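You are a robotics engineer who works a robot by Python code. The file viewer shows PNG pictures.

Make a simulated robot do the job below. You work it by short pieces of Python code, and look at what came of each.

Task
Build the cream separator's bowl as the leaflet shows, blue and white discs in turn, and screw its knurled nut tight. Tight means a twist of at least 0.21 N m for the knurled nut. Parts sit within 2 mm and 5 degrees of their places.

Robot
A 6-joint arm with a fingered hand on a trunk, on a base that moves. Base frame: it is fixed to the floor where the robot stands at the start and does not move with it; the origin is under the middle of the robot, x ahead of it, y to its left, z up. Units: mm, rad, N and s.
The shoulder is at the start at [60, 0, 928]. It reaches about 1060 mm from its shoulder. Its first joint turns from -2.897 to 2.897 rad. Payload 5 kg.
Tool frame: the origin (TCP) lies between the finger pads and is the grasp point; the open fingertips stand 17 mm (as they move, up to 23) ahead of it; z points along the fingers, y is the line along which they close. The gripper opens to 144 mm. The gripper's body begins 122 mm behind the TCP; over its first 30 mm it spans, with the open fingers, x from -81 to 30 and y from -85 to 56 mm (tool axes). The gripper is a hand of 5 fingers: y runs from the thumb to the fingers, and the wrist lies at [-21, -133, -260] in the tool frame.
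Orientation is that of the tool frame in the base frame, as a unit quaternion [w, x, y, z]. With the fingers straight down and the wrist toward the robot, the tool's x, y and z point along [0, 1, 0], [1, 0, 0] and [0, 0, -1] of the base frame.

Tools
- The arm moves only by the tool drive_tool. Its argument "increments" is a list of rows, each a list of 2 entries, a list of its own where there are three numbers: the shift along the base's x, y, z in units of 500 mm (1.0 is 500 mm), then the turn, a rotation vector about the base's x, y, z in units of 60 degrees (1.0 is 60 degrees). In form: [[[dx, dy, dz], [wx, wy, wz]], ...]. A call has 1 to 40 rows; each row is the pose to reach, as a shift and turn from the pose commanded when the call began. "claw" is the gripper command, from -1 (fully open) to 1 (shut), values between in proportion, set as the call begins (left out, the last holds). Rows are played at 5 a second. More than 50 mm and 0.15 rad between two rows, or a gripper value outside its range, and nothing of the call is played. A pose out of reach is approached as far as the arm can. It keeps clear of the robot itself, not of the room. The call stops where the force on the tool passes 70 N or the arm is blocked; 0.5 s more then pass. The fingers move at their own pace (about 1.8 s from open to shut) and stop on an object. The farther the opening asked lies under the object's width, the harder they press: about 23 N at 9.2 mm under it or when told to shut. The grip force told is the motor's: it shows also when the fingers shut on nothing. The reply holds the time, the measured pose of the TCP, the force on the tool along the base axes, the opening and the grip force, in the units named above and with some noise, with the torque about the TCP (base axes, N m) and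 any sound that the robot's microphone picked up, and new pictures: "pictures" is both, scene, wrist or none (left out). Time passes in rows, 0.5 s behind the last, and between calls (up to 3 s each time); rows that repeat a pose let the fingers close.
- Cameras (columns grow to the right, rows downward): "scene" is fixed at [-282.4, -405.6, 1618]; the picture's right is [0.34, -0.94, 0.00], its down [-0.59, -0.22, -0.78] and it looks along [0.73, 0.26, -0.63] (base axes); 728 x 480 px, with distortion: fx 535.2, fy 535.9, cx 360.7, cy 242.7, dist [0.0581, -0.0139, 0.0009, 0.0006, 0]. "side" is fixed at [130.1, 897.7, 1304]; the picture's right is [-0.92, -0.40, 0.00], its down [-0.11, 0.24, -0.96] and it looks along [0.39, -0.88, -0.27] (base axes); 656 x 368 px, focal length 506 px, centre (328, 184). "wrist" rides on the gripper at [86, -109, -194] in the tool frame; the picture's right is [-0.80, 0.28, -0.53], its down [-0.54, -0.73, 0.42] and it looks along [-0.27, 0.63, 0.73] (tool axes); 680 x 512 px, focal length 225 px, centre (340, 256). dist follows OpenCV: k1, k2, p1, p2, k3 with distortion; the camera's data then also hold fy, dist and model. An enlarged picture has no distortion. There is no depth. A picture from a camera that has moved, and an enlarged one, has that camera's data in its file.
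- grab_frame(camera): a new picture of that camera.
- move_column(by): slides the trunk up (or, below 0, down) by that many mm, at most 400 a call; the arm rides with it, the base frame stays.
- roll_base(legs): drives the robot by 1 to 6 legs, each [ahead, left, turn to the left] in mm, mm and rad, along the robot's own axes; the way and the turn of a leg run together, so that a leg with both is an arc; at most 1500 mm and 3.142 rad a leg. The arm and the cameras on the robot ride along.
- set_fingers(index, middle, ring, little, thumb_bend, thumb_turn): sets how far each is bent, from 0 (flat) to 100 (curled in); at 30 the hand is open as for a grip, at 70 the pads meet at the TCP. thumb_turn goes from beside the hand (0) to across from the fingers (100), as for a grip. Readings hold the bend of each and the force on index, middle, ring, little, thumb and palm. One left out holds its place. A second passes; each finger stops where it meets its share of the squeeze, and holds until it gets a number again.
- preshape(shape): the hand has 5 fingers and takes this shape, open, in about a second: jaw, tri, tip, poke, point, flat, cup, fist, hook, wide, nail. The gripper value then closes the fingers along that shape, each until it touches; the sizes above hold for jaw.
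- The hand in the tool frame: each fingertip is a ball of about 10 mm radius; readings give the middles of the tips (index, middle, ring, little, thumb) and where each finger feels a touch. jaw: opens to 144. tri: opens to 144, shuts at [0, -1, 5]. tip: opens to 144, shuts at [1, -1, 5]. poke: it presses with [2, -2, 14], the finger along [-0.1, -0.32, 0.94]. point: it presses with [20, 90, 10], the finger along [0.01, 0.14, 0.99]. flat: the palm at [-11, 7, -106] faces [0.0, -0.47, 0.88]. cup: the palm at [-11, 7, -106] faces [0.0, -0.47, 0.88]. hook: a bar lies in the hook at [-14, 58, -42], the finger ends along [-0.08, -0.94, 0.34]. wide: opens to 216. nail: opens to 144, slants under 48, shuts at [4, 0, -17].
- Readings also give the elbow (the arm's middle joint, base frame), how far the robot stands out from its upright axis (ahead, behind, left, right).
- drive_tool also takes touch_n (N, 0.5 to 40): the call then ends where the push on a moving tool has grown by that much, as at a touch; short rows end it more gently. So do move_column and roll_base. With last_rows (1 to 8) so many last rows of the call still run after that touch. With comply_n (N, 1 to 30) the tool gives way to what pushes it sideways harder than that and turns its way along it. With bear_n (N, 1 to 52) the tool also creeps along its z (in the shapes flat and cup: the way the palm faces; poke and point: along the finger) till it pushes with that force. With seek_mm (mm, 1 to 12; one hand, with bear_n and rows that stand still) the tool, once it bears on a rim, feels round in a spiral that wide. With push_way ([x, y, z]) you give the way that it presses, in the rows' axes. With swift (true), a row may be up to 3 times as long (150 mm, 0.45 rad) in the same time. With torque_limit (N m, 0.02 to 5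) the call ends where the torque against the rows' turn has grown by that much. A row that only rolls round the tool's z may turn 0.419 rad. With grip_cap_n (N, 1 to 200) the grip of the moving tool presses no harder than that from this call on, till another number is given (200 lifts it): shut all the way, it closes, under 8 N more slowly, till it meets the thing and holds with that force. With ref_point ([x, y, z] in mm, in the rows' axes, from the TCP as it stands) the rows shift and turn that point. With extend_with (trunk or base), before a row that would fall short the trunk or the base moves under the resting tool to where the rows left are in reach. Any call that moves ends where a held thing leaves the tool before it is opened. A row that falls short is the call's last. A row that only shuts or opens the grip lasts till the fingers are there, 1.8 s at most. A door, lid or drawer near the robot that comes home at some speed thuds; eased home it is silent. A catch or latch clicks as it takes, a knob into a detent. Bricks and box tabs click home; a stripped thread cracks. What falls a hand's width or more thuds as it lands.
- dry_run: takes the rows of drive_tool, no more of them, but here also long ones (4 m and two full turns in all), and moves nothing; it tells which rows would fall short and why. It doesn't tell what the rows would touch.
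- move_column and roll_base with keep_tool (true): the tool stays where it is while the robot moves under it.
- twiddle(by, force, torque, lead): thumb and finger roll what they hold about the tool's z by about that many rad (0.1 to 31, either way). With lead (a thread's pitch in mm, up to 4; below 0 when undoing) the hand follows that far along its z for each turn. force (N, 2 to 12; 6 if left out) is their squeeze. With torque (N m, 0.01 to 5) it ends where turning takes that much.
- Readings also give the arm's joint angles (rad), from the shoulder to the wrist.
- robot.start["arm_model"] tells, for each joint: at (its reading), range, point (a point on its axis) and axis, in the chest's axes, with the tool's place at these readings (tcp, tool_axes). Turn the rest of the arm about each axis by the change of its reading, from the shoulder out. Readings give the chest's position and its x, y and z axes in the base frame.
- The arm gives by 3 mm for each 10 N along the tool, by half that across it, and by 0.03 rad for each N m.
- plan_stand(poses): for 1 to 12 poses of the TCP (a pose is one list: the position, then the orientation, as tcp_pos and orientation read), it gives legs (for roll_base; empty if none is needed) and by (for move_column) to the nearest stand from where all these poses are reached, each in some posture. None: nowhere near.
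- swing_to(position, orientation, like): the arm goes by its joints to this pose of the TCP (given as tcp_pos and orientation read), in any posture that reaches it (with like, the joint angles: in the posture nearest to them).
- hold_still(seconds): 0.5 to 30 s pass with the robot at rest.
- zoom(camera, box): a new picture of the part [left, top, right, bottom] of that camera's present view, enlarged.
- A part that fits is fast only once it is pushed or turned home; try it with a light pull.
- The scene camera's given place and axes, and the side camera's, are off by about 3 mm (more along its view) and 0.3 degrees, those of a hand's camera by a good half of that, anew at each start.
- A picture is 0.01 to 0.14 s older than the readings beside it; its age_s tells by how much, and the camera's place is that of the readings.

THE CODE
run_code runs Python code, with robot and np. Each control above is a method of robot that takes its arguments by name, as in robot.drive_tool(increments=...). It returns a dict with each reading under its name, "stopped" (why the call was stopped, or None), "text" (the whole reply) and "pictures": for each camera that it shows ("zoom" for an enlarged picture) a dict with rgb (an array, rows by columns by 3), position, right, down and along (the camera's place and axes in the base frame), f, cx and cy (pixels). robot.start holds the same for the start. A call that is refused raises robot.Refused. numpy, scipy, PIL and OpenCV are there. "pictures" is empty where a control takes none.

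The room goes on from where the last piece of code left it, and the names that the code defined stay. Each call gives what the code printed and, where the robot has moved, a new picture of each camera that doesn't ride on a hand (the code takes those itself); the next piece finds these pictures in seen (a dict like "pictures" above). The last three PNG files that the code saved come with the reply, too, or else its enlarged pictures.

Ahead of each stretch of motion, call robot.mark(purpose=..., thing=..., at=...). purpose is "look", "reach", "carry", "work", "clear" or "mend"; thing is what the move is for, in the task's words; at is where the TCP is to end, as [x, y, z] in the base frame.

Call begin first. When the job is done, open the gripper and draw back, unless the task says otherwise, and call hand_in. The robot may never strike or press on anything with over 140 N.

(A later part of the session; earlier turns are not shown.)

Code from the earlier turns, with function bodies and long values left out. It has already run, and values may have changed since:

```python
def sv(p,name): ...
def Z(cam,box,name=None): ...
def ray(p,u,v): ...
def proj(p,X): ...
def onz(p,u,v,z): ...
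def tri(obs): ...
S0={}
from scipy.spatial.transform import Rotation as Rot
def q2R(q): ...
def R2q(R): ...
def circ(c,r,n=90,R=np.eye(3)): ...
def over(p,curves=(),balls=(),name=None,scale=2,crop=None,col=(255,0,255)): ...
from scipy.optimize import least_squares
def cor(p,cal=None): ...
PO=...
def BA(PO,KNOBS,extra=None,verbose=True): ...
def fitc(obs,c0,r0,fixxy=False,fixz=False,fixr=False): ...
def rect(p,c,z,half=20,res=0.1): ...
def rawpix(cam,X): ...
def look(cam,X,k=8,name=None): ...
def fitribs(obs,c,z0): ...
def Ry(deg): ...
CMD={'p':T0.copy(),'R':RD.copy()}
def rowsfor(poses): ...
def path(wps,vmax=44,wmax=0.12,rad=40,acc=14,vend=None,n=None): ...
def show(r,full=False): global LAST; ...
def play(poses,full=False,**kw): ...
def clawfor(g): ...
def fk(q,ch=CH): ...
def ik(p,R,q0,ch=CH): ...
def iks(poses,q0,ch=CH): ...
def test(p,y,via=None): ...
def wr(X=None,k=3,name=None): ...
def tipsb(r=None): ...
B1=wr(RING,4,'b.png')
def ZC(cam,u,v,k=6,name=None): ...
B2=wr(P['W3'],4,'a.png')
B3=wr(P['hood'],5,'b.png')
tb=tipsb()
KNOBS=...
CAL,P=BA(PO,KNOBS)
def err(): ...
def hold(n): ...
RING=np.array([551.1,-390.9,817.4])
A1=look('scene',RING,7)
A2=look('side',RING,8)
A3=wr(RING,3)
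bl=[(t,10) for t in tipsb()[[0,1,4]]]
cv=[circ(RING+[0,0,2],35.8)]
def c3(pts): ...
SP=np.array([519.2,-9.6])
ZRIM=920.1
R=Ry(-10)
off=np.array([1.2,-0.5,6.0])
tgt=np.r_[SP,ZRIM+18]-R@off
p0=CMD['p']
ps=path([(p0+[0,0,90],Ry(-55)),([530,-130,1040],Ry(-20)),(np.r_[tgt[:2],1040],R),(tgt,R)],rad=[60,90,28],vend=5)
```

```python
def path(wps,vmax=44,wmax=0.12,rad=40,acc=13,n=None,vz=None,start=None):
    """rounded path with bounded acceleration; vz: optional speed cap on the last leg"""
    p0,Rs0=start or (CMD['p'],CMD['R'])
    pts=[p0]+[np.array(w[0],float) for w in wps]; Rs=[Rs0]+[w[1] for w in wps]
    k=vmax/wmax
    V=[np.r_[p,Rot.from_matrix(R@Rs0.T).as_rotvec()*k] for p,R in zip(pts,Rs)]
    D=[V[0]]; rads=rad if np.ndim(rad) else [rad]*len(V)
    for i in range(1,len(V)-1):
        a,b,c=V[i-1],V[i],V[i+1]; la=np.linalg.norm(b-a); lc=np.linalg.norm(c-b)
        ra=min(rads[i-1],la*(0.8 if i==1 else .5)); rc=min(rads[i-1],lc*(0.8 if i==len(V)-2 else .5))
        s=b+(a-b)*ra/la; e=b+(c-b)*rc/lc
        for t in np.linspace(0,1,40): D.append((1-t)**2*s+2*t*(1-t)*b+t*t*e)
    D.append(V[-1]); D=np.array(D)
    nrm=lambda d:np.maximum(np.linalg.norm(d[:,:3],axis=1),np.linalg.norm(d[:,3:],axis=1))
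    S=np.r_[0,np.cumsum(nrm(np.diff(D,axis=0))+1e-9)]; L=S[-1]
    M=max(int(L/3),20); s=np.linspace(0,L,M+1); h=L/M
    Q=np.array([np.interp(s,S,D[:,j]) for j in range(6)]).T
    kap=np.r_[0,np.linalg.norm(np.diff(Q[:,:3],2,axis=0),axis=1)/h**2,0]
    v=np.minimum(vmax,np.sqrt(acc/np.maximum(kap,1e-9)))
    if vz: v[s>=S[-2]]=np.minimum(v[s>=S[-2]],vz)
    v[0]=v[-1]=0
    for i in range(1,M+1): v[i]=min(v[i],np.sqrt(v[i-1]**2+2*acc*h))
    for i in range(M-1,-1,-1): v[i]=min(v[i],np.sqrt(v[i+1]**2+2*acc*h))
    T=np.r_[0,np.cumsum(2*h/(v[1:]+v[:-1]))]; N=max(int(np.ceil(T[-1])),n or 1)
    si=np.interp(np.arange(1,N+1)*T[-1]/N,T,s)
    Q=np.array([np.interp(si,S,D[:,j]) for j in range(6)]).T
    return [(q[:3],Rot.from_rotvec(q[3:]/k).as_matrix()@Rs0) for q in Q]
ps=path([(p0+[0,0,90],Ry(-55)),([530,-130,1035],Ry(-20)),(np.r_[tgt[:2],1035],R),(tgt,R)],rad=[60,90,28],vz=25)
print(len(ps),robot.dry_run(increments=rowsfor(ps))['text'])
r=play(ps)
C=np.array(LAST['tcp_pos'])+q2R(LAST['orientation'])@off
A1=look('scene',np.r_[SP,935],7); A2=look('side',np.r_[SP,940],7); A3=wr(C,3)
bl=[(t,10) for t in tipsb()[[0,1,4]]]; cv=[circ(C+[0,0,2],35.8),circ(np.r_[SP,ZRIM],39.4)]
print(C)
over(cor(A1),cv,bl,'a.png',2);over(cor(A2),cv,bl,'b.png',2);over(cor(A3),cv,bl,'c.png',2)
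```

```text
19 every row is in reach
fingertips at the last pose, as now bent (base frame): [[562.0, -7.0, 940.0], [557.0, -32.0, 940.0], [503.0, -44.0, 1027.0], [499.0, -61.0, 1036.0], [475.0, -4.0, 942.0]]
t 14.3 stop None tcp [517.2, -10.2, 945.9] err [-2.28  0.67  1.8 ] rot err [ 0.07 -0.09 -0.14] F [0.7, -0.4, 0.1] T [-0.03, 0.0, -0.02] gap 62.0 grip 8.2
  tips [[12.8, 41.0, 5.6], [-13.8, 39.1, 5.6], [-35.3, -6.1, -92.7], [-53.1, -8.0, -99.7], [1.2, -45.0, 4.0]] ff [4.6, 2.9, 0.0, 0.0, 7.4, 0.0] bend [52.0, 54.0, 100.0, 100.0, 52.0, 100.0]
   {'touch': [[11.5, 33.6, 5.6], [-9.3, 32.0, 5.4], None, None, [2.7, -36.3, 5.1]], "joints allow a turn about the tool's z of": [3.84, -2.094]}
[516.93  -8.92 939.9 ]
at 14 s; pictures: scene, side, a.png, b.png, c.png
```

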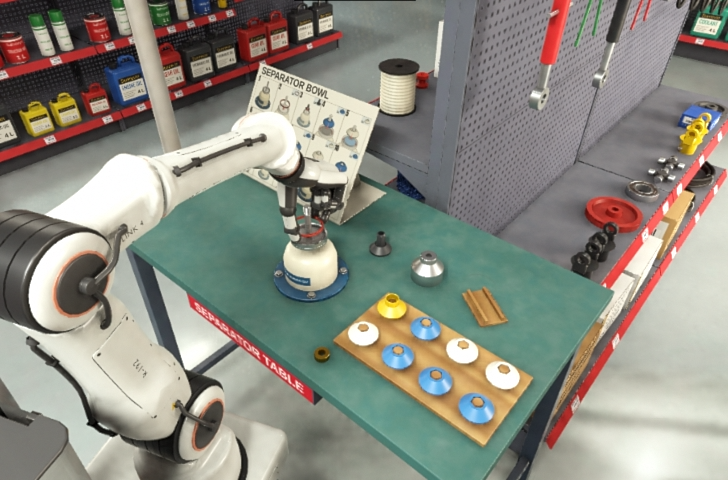

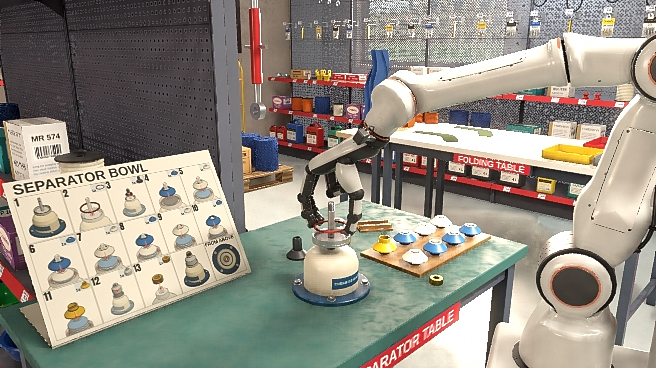

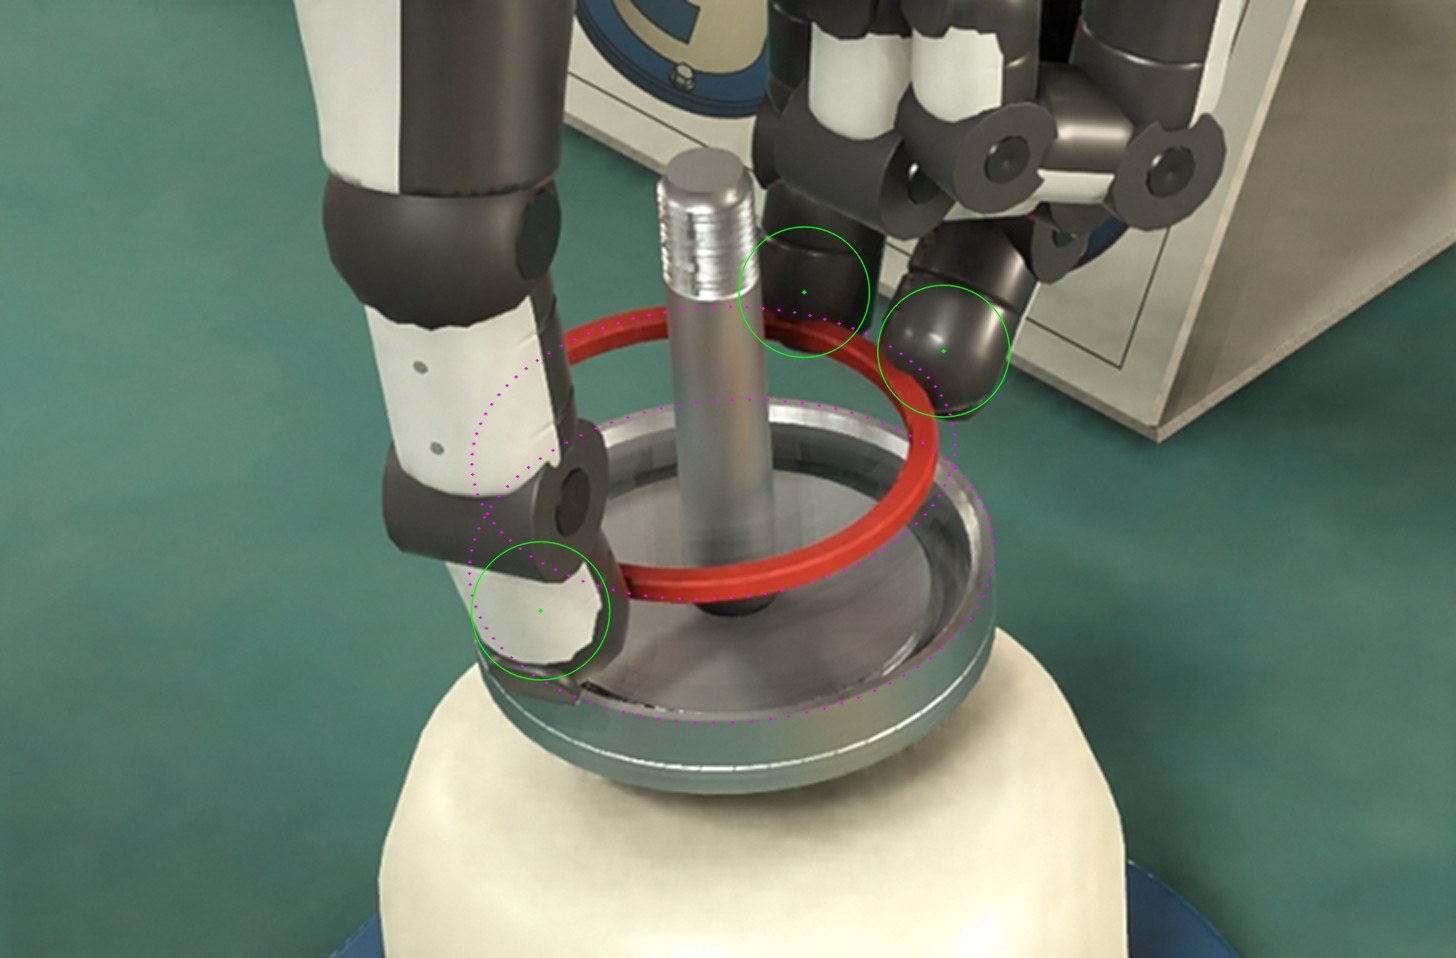

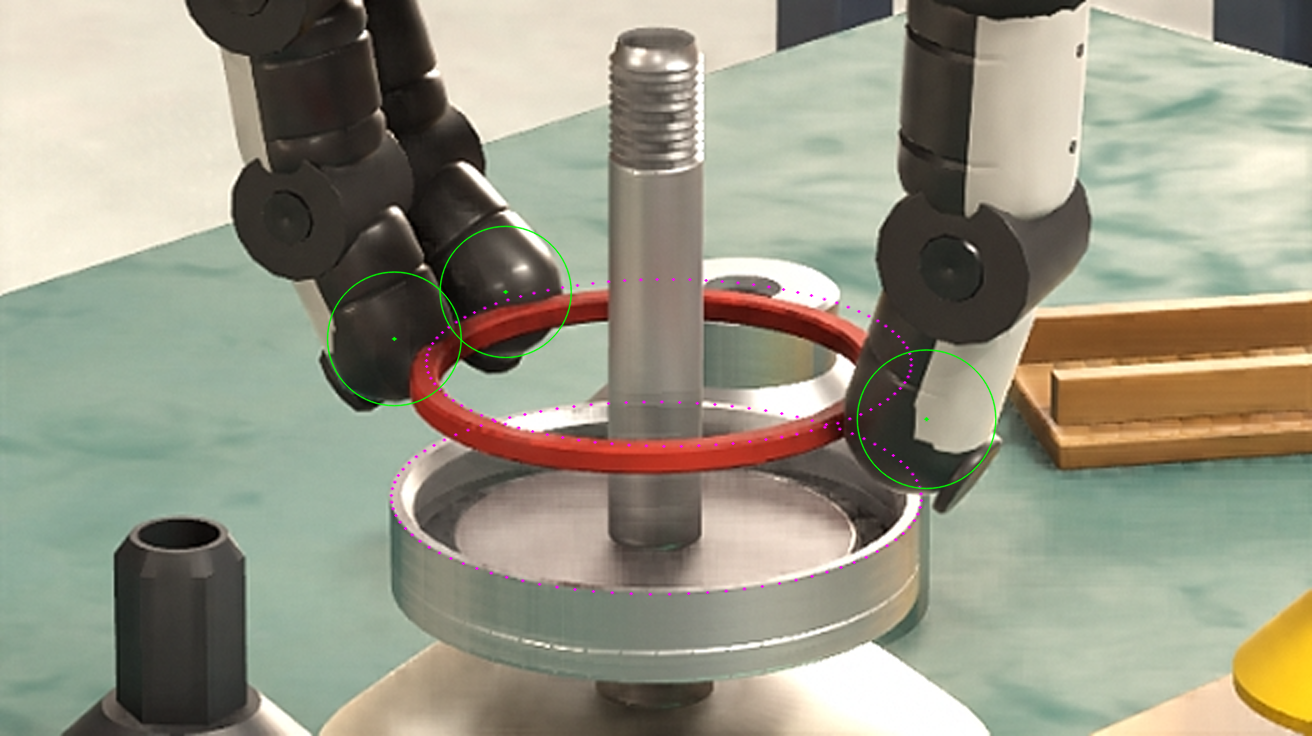

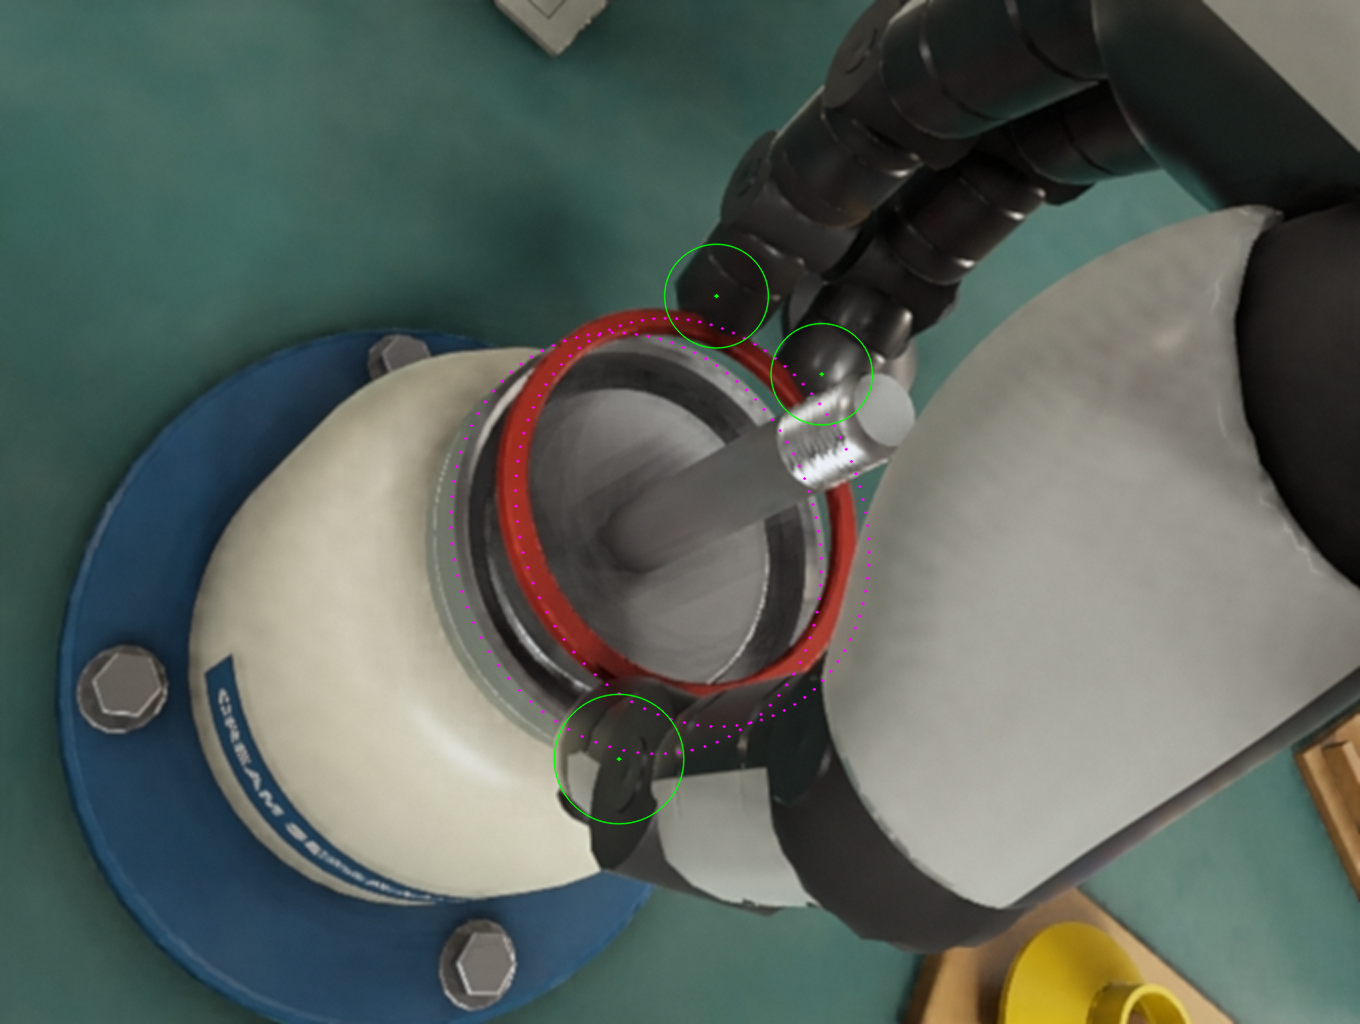

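```python
from scipy import ndimage as ndi
def redridge(p):
    im=p['rgb'].astype(float); m=(im[...,0]>im[...,1]*1.9)&(im[...,0]>im[...,2]*1.9)&(im[...,0]>55)
    m=ndi.binary_opening(m,iterations=2); d=ndi.distance_transform_edt(m); d=ndi.gaussian_filter(d,1)
    pk=(d>=ndi.maximum_filter(d,3)-0.35)&(d>0.55*np.percentile(d[m],95))
    v,u=np.nonzero(pk); return np.c_[u+.5,v+.5][::3]
def fitring(pics,C,ell=True):
    pts=[redridge(p) for p in pics]; t=np.linspace(0,2*np.pi,1440)
    def curve(x):
        rr=33.6+(x[5]*np.cos(2*t)+x[6]*np.sin(2*t) if ell else 0)
        return x[:3]+Rot.from_rotvec(np.radians([x[3],x[4],0])).apply(np.c_[rr*np.cos(t),rr*np.sin(t),0*t])
    from scipy.spatial import cKDTree
    def res(x):
        out=[]
        for p,w in zip(pics,pts):
            q=cor(p); uv=proj(q,curve(x)); _,i=cKDTree(uv).query(w); tt=uv[(i+1)%1440]-uv[i-1]; tt/=np.linalg.norm(tt,axis=1)[:,None]
            e=w-uv[i]; out.append((e[:,0]*tt[:,1]-e[:,1]*tt[:,0])*((x[:3]-q['position'])@q['along'])/q['f'])
        return np.r_[np.concatenate(out),x[5:]*0.01]
    s=least_squares(res,np.r_[C,0,0,0,0],loss='cauchy',f_scale=0.4,diff_step=None,x_scale=1)
    return s.x,np.median(abs(s.fun)),curve(s.x)
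x,e,cu=fitring([A1,A2],C); print(x,e)
x3,e,cu3=fitring([A1,A2,A3],C); print(x3,e)
print(fitring([A1,A2],C,False)[:2])
print('rim',fitc([(S0['bowl_sc'],[(211,275),(512,268),(362,363),(400,180)]),(S0['bowl_sd'],[(206,248),(452,248),(329,292)])],P['rim'],37))
print('spindle in wrist',proj(cor(A3),P['spindle'])*2)
over(cor(A1),[cu[::12]],[],'a.png',1.5);over(cor(A2),[cu[::12]],[],'b.png',1.5);over(cor(A3),[cu[::12]],[],'c.png',1.5)
```

```text
[518.37  -5.41 939.85   0.35   0.9    0.01  -0.29] 0.1626561662749423
[518.56  -6.13 939.83  -0.23   1.4    0.36   0.1 ] 0.23191836210621639
(array([518.43,  -5.49, 939.87,   0.17,   0.88,   0.  ,   0.  ]), np.float64(0.17946062490601944))
rim (array([519.27,  -9.73, 920.09]), np.float64(39.46), 0.07)
spindle in wrist [880.47 410.63]
at 14 s; pictures: a.png, b.png, c.png
```

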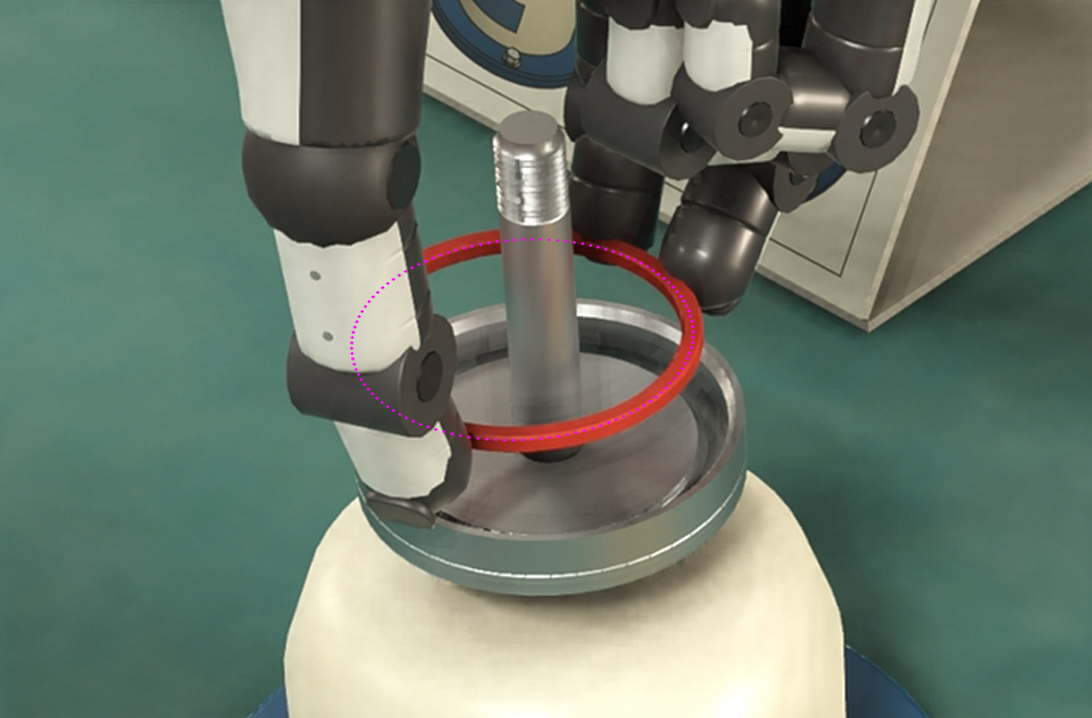

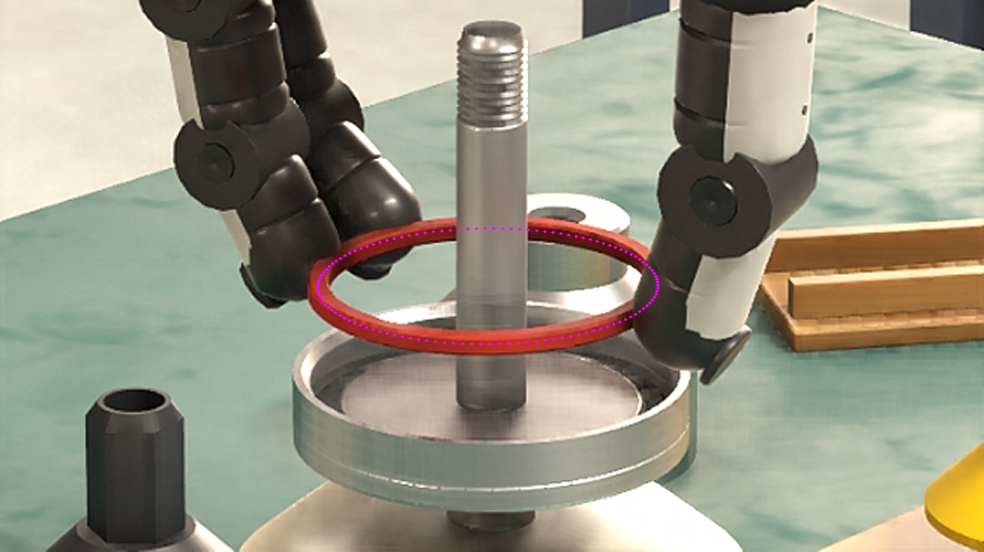

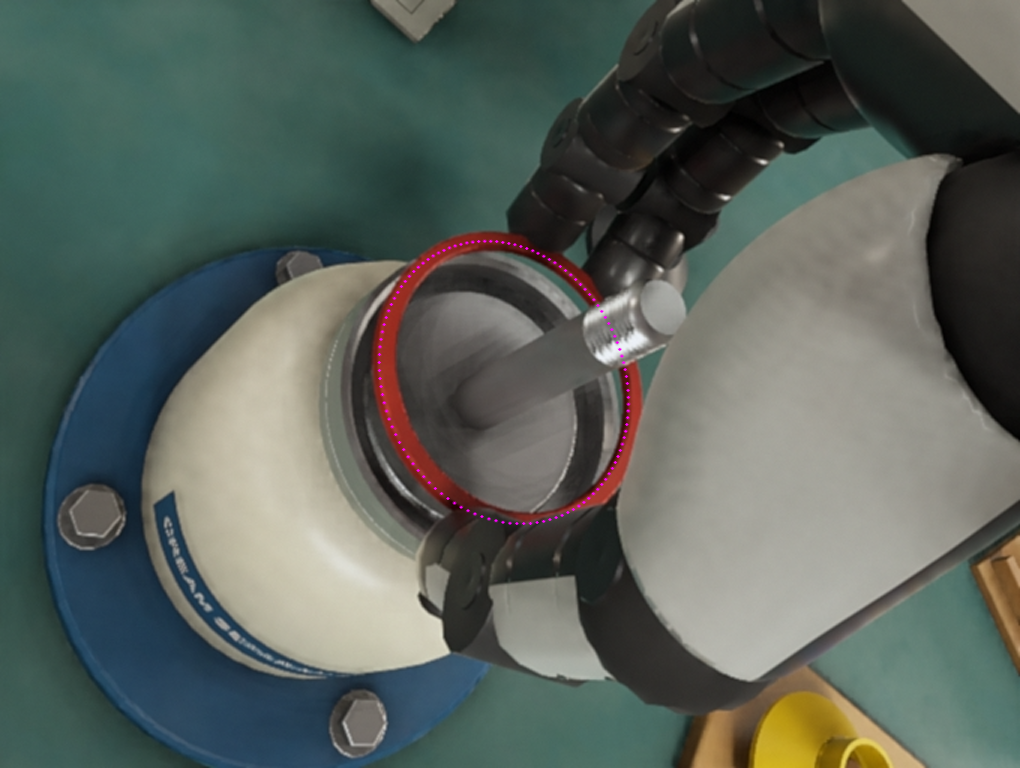

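```python
SP=np.array([519.25,-9.6])
HIST=[]
def rec(): HIST.append((CMD['p'].copy(),CMD['R'].copy(),np.array(LAST['tcp_pos']),q2R(LAST['orientation']),np.array(LAST['joint angles'])))
rec()
t0=np.array(LAST['tcp_pos']); d=np.r_[SP-[518.45,-5.6],-10.0]; goal=t0+d
r=play(path([(CMD['p']+d*[1,1,.5],CMD['R']),(CMD['p']+d,CMD['R'])],vmax=5,acc=4,rad=3),touch_n=3); rec()
print('goal',goal,'miss',np.array(LAST['tcp_pos'])-goal)
A1=look('scene',np.r_[SP,925],8,'a.png'); A2=look('side',np.r_[SP,930],8,'b.png')
print(fitring([A1,A2],np.r_[SP,930],False)[:2])
```

```text
t 15.5 stop None tcp [519.4, -16.0, 937.9] err [-0.88 -1.13  3.8 ] rot err [-0.01 -0.16 -0.14] F [0.4, 0.6, 1.7] T [-0.02, -0.06, 0.04] gap 62.5 grip 7.7
  tips [[12.8, 41.0, 5.6], [-12.8, 37.8, 5.0], [-35.3, -6.1, -92.7], [-53.1, -8.0, -99.7], [1.2, -45.0, 4.0]] ff [4.5, 5.3, 0.0, 0.0, 7.9, 0.0] bend [52.0, 54.0, 100.0, 100.0, 53.0, 100.0]
   {'touch': [[10.5, 34.3, 6.4], [-8.8, 33.3, 9.6], None, None, [2.1, -36.3, 3.5]], "joints allow a turn about the tool's z of": [3.84, -2.094]}
goal [518.  -14.2 935.9] miss [ 1.4 -1.8  2. ]
(array([519.53,  -9.92, 931.07,  -0.83,   0.98,   0.  ,   0.  ]), np.float64(0.13739069581182758))
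at 16 s; pictures: scene, side, a.png, b.png
```

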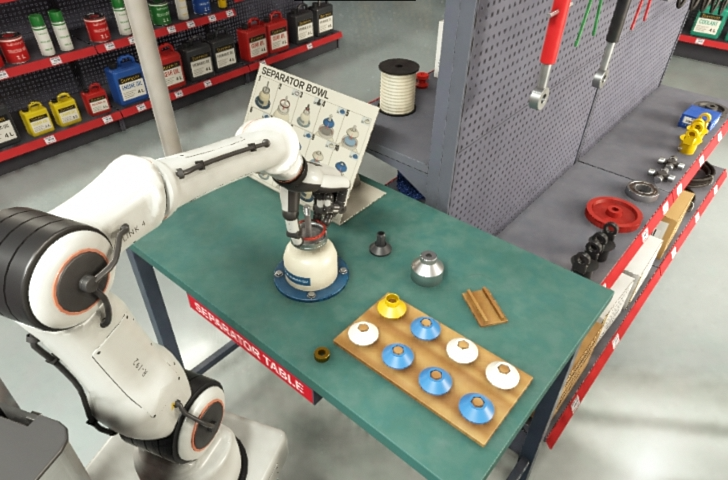

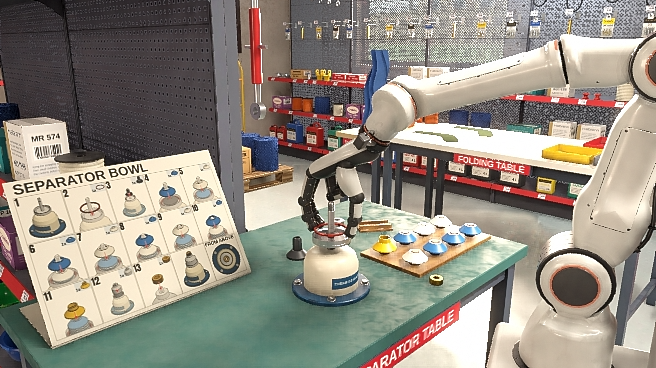

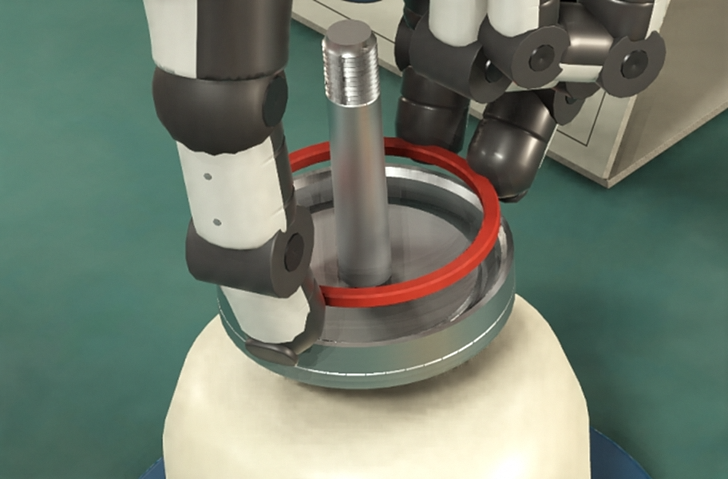

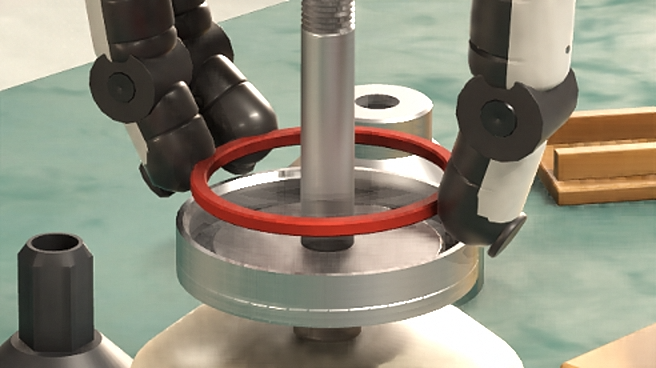

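```python
robot.mark(purpose='clear',thing='red sealing ring',at=list(map(float,LAST['tcp_pos'])))
r=play(hold(1),claw=clawfor(82),full=True); rec()
A1=look('scene',np.r_[SP,920],9,'a.png'); A2=look('side',np.r_[SP,925],9,'b.png'); A3=wr(np.r_[SP,915],4,'c.png')
```

```text
t 17.0 stop None tcp [520.5, -15.9, 936.6] err [ 0.22 -1.03  2.5 ] rot err [ 0.07 -0.09 -0.14] F [0.5, -0.1, 0.7] T [0.01, 0.0, 0.0] gap 82.3 grip 0.1
  tips [[12.9, 50.9, 5.6], [-13.3, 50.7, 4.5], [-36.6, -8.0, -82.4], [-52.4, -10.0, -91.3], [0.8, -53.1, 3.9]] ff [0.1, 0.0, 0.0, 0.1, 0.0, 0.1] bend [47.0, 48.0, 97.0, 98.0, 47.0, 99.0]
   {'mean force': [-0.13, 0.27, 0.62], "joints allow a turn about the tool's z of": [3.84, -2.094]}
time: 17.0
tcp_pos: [520.5, -15.9, 936.6]
orientation: [0.0, 0.767, 0.642, 0.001]
contact_force: [0.5, -0.1, 0.7]
mean force: [-0.13, 0.27, 0.62]
torque: [0.01, 0.0, 0.0]
finger_gap: 82.3
grip_force: 0.1
shape: tri
bend: [47.0, 48.0, 97.0, 98.0, 47.0, 99.0]
finger forces: [0.1, 0.0, 0.0, 0.1, 0.0, 0.1]
fingertips: [[12.9, 50.9, 5.6], [-13.3, 50.7, 4.5], [-36.6, -8.0, -82.4], [-52.4, -10.0, -91.3], [0.8, -53.1, 3.9]]
joint angles: [0.044, -0.335, 0.0, 2.192, -0.326, 0.752, 0.016]
elbow: [-16.4, 2.9, 1277.5]
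joints allow a turn about the tool's z of: [3.84, -2.094]
trunk travel left (down, up): [-337.0, 253.0]
robot x, y, heading: [-1.1, -0.5, 0.0]
stands out: [615.0, 319.0, 319.0, 319.0]
chest position: [0.2, 0.9, 927.5]
chest axes: [[1.0, 0.0, -0.0003], [0.0, 1.0, -0.0004], [0.0003, 0.0004, 1.0]]
at 17 s; pictures: scene, side, a.png, b.png, c.png
```

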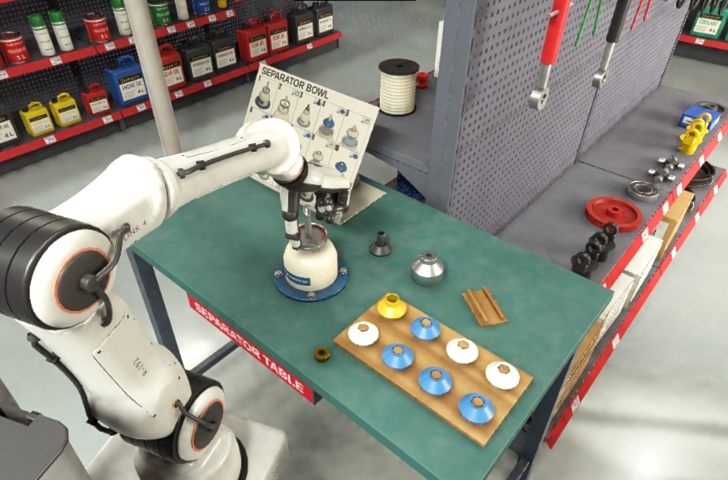

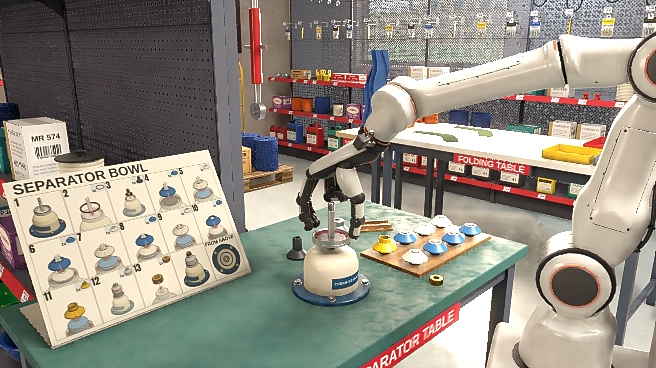

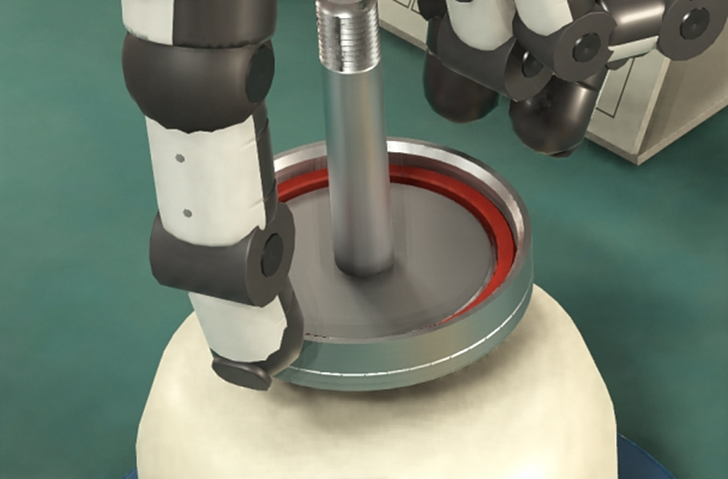

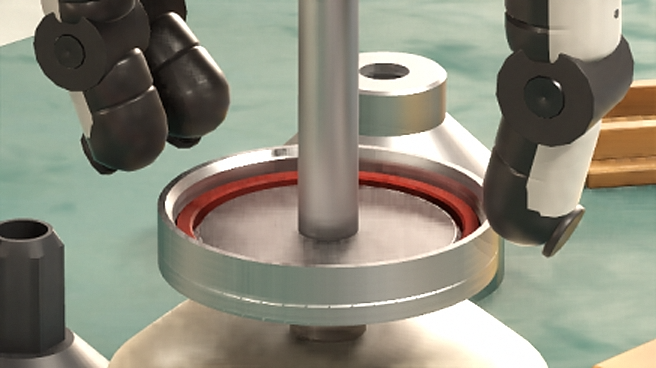

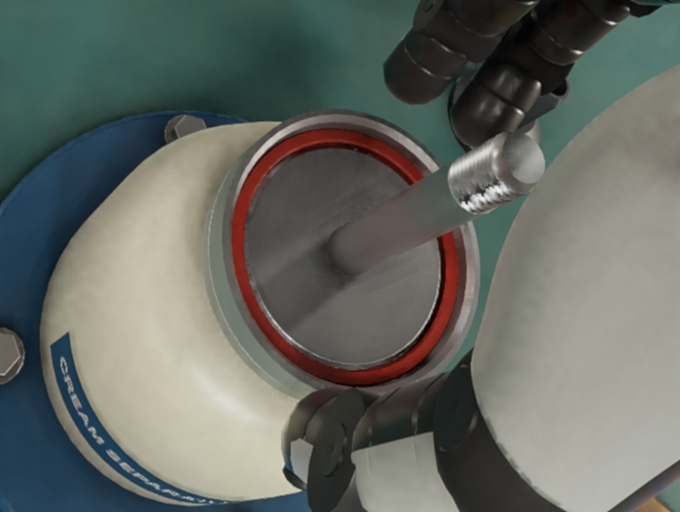

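```python
print(fitring([A1,A2,A3],np.r_[SP,912],False)[:2])
cp=A3['position']; print(cp)
a=look('side',cp+[40,0,-30],3); over(cor(a),[],[(cp,20)],'a.png')
b=look('scene',cp+[40,0,-30],3); over(cor(b),[],[(cp,20)],'b.png',1.5)
```

```text
(array([521.01,  -9.05, 914.64,   0.28,   2.83,   0.  ,   0.  ]), np.float64(0.2855682715249442))
[ 429.6   87.6 1129.8]
at 17 s; pictures: a.png, b.png
```

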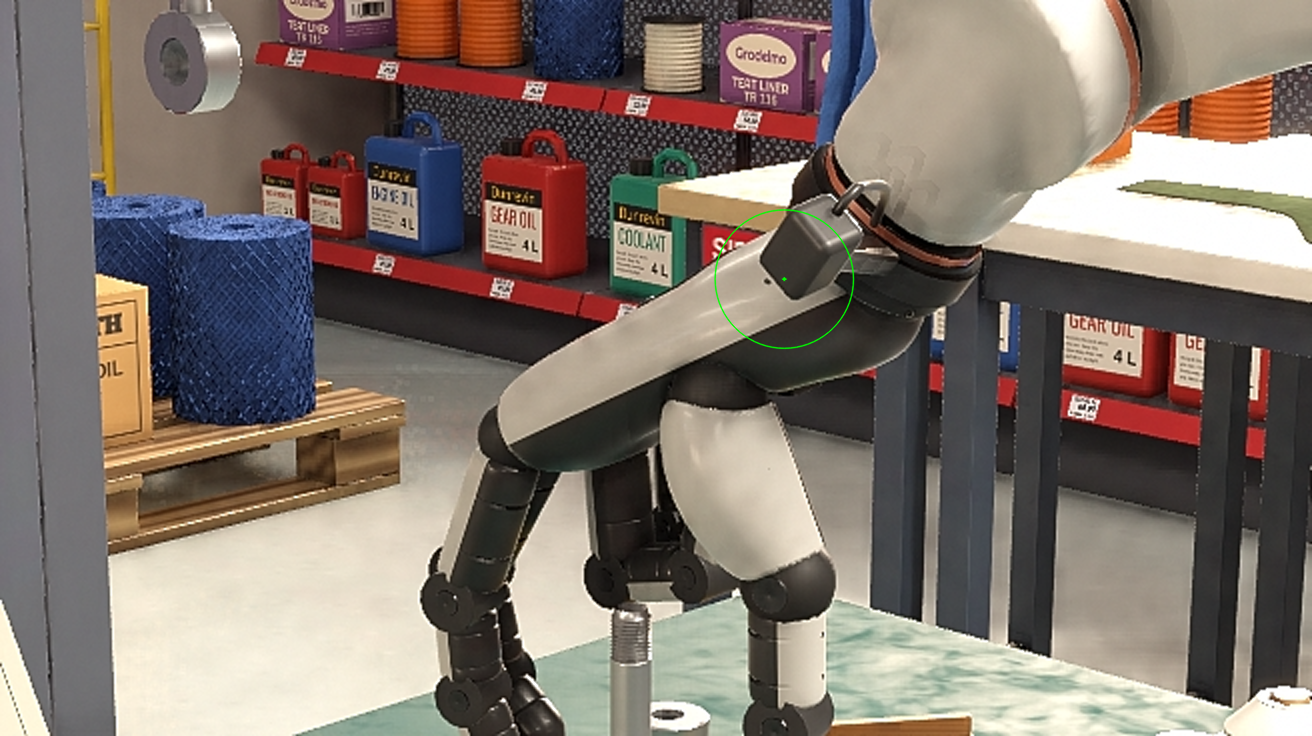

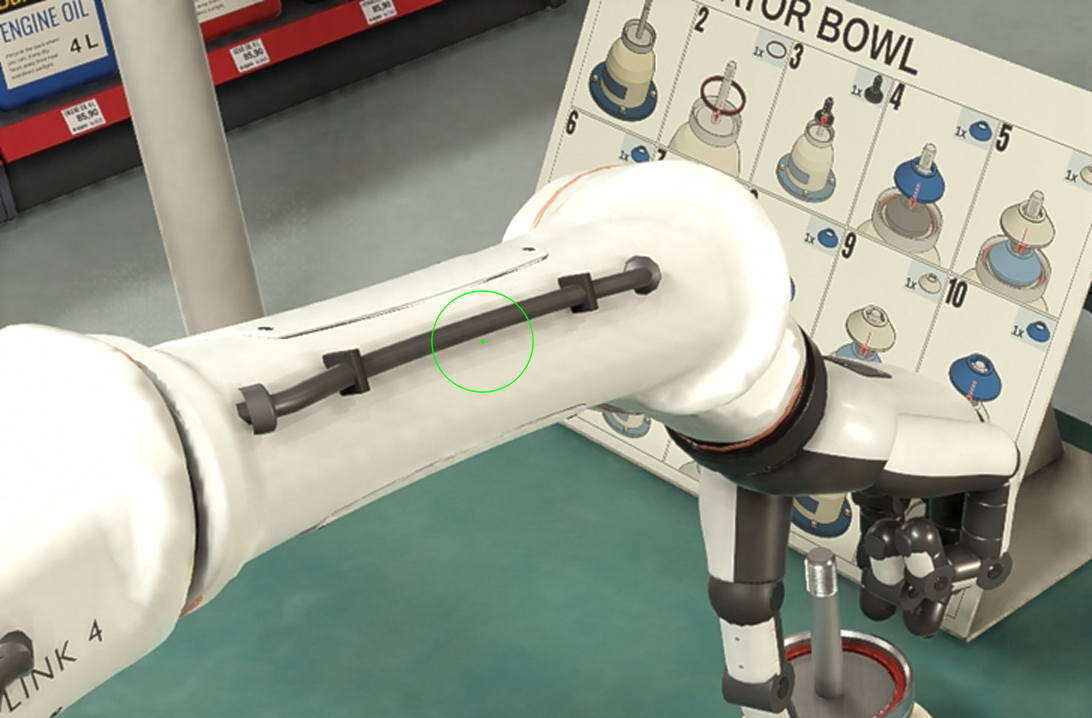

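```python
A1=look('scene',np.r_[SP,915],13); A2=look('side',np.r_[SP,917],12); A3=wr(np.r_[SP,913],6.5)
cv=[circ(np.r_[SP,915],35.8,60),circ(np.r_[SP,915],31.4,60)]
over(cor(A1),cv,[],'a.png',2);over(cor(A2),cv,[],'b.png',2);over(cor(A3),cv+[circ(np.r_[SP,ZRIM],39.4,60)],[],'c.png',2)
```

```text
at 17 s; pictures: a.png, b.png, c.png
```

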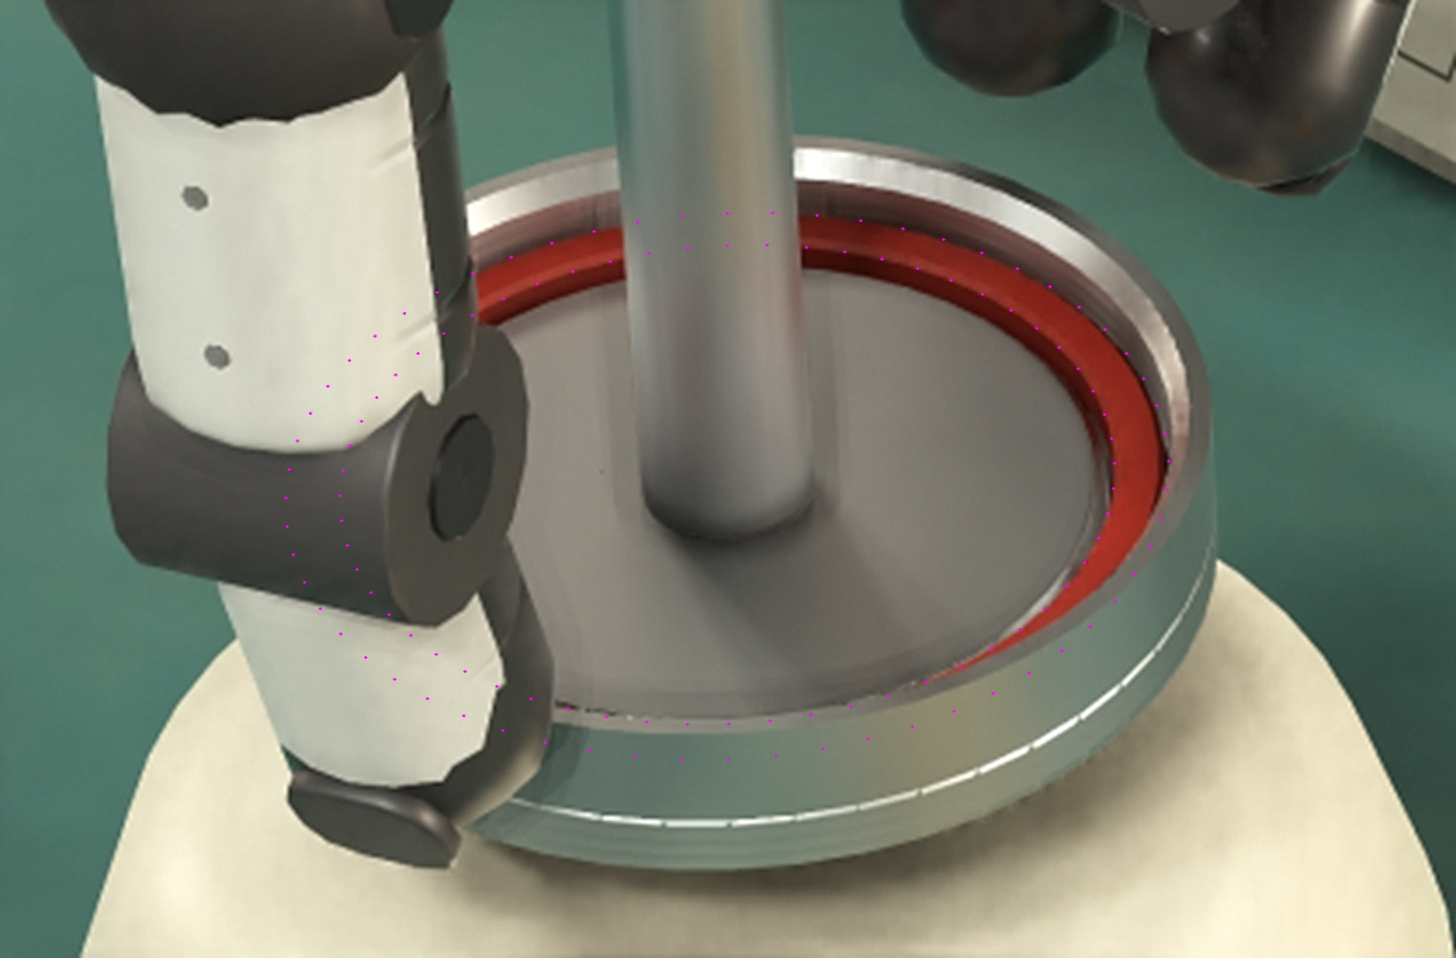

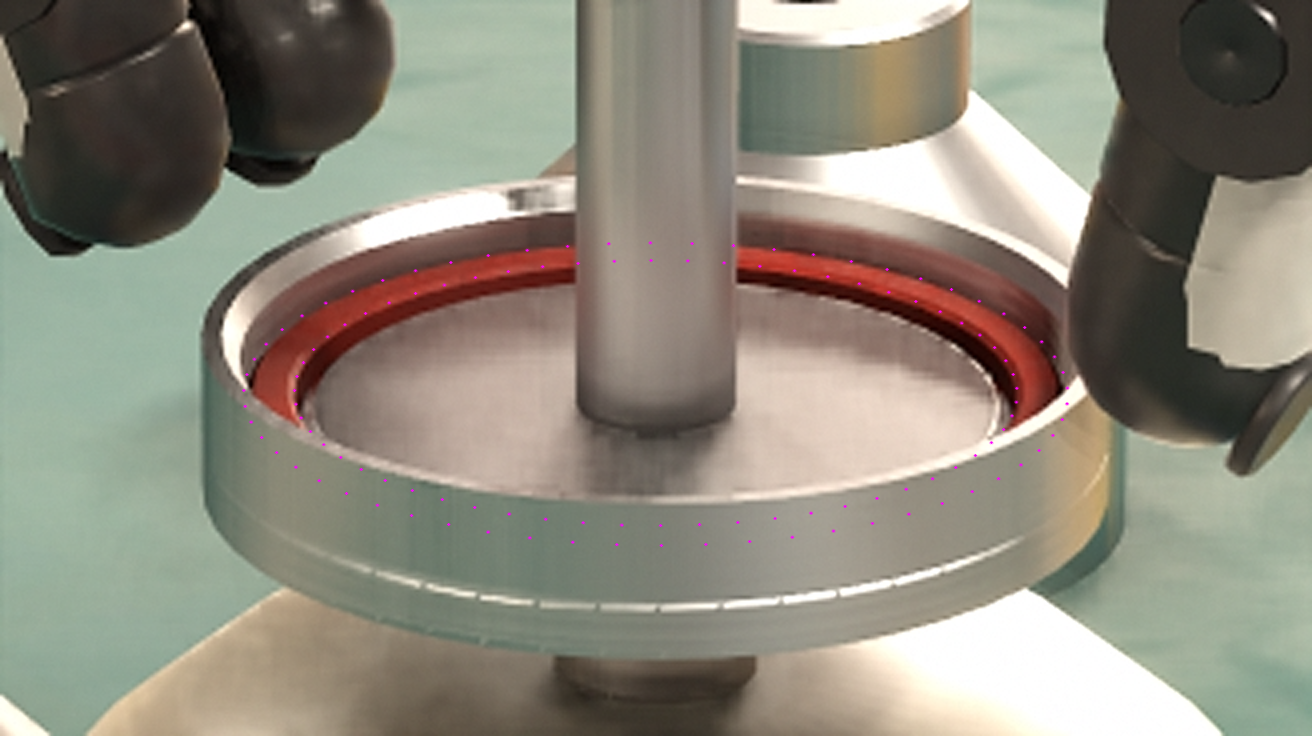

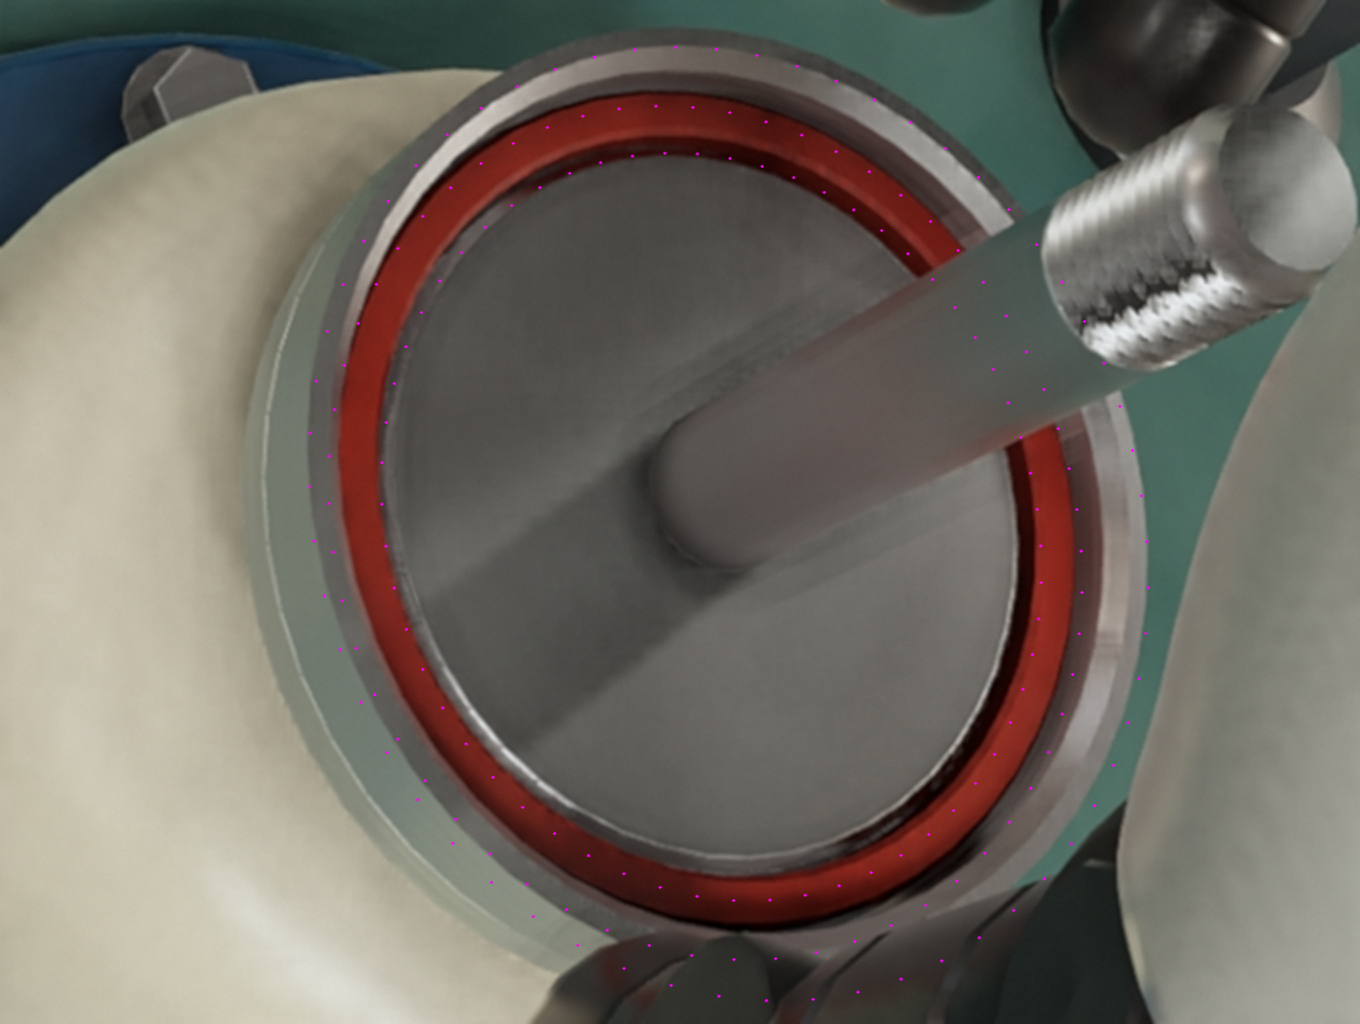

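```python
DIST=np.array([659.6,-126.55]); ZT=799.6
robot.mark(purpose='reach',thing='black distributor',at=[659.6,-126.5,843])
R=Ry(-8.7); p0=CMD['p']
ps=path([(np.r_[p0[:2],1022],CMD['R']),([600,-85,1010],R),(np.r_[DIST,950],R),(np.r_[DIST,905],R)],rad=[28,50,35])
print(len(ps),robot.dry_run(increments=rowsfor(ps))['text'])
r=play(ps); rec()
r=robot.preshape(shape='tip'); show(r)
r=play(path([(np.r_[DIST,868]-err(),R)],vmax=8,acc=5,n=6),claw=clawfor(40)); rec()
A1=look('scene',np.r_[DIST,845],8); A2=look('side',np.r_[DIST,845],8); A3=wr(np.r_[DIST,835],4)
bl=[(t,9) for t in tipsb()[[0,4]]]; cv=[circ(np.r_[DIST,849.9],7.35,24),circ(np.r_[DIST,804.8],27)]
over(cor(A1),cv,bl,'a.png',1.5);over(cor(A2),cv,bl,'b.png',1.5);over(cor(A3),cv,bl,'c.png',1.5)
```

```text
13 every row is in reach
fingertips at the last pose, as now bent (base frame): [[712.0, -122.0, 901.0], [708.0, -148.0, 902.0], [645.0, -162.0, 989.0], [641.0, -177.0, 998.0], [607.0, -118.0, 903.0]]
t 20.2 stop None tcp [659.8, -127.1, 905.9] err [ 0.2  -0.55  0.9 ] rot err [-0.06  0.25  0.19] F [0.7, 0.6, 0.0] T [-0.02, -0.03, 0.0] gap 82.0 grip 0.1
  tips [[12.9, 50.9, 5.6], [-13.3, 50.7, 4.5], [-35.8, -10.5, -78.9], [-52.6, -11.9, -88.2], [-0.1, -52.1, 4.2]] ff [0.0, 0.1, 0.1, 0.1, 0.0, 0.0] bend [47.0, 48.0, 95.0, 96.0, 47.0, 100.0]
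   {"joints allow a turn about the tool's z of": [2.269, -1.92]}
t 21.1 stop None tcp [659.8, -127.0, 906.1] err [ 0.2  -0.45  1.1 ] rot err [-0.15  0.17  0.19] F [0.2, 0.2, -0.1] T [0.01, -0.02, -0.02] gap 139.4 grip 0.1
  tips [[-0.2, 81.1, 4.4], [-13.1, -5.1, -65.5], [-35.8, -10.5, -78.9], [-52.6, -11.9, -88.2], [1.2, -82.8, 3.2]] ff [0.1, 0.0, 0.1, 0.0, 0.1, 0.0] bend [30.0, 92.0, 95.0, 96.0, 32.0, 97.0]
t 23.0 stop None tcp [660.2, -127.7, 868.3] err [ 0.8 -1.6  1.4] rot err [-0.06  0.25  0.19] F [-0.3, -0.4, -0.3] T [0.03, 0.0, -0.01] gap 41.9 grip 3.0
  tips [[1.0, 28.3, 6.3], [-13.1, -6.0, -68.1], [-35.8, -10.5, -78.9], [-51.8, -12.7, -86.9], [0.1, -31.9, 4.6]] ff [0.0, 0.0, 0.0, 0.0, 0.0, 0.1] bend [59.0, 93.0, 95.0, 96.0, 57.0, 100.0]
   {"joints allow a turn about the tool's z of": [0.0, 0.0]}
at 23 s; pictures: scene, side, a.png, b.png, c.png
```

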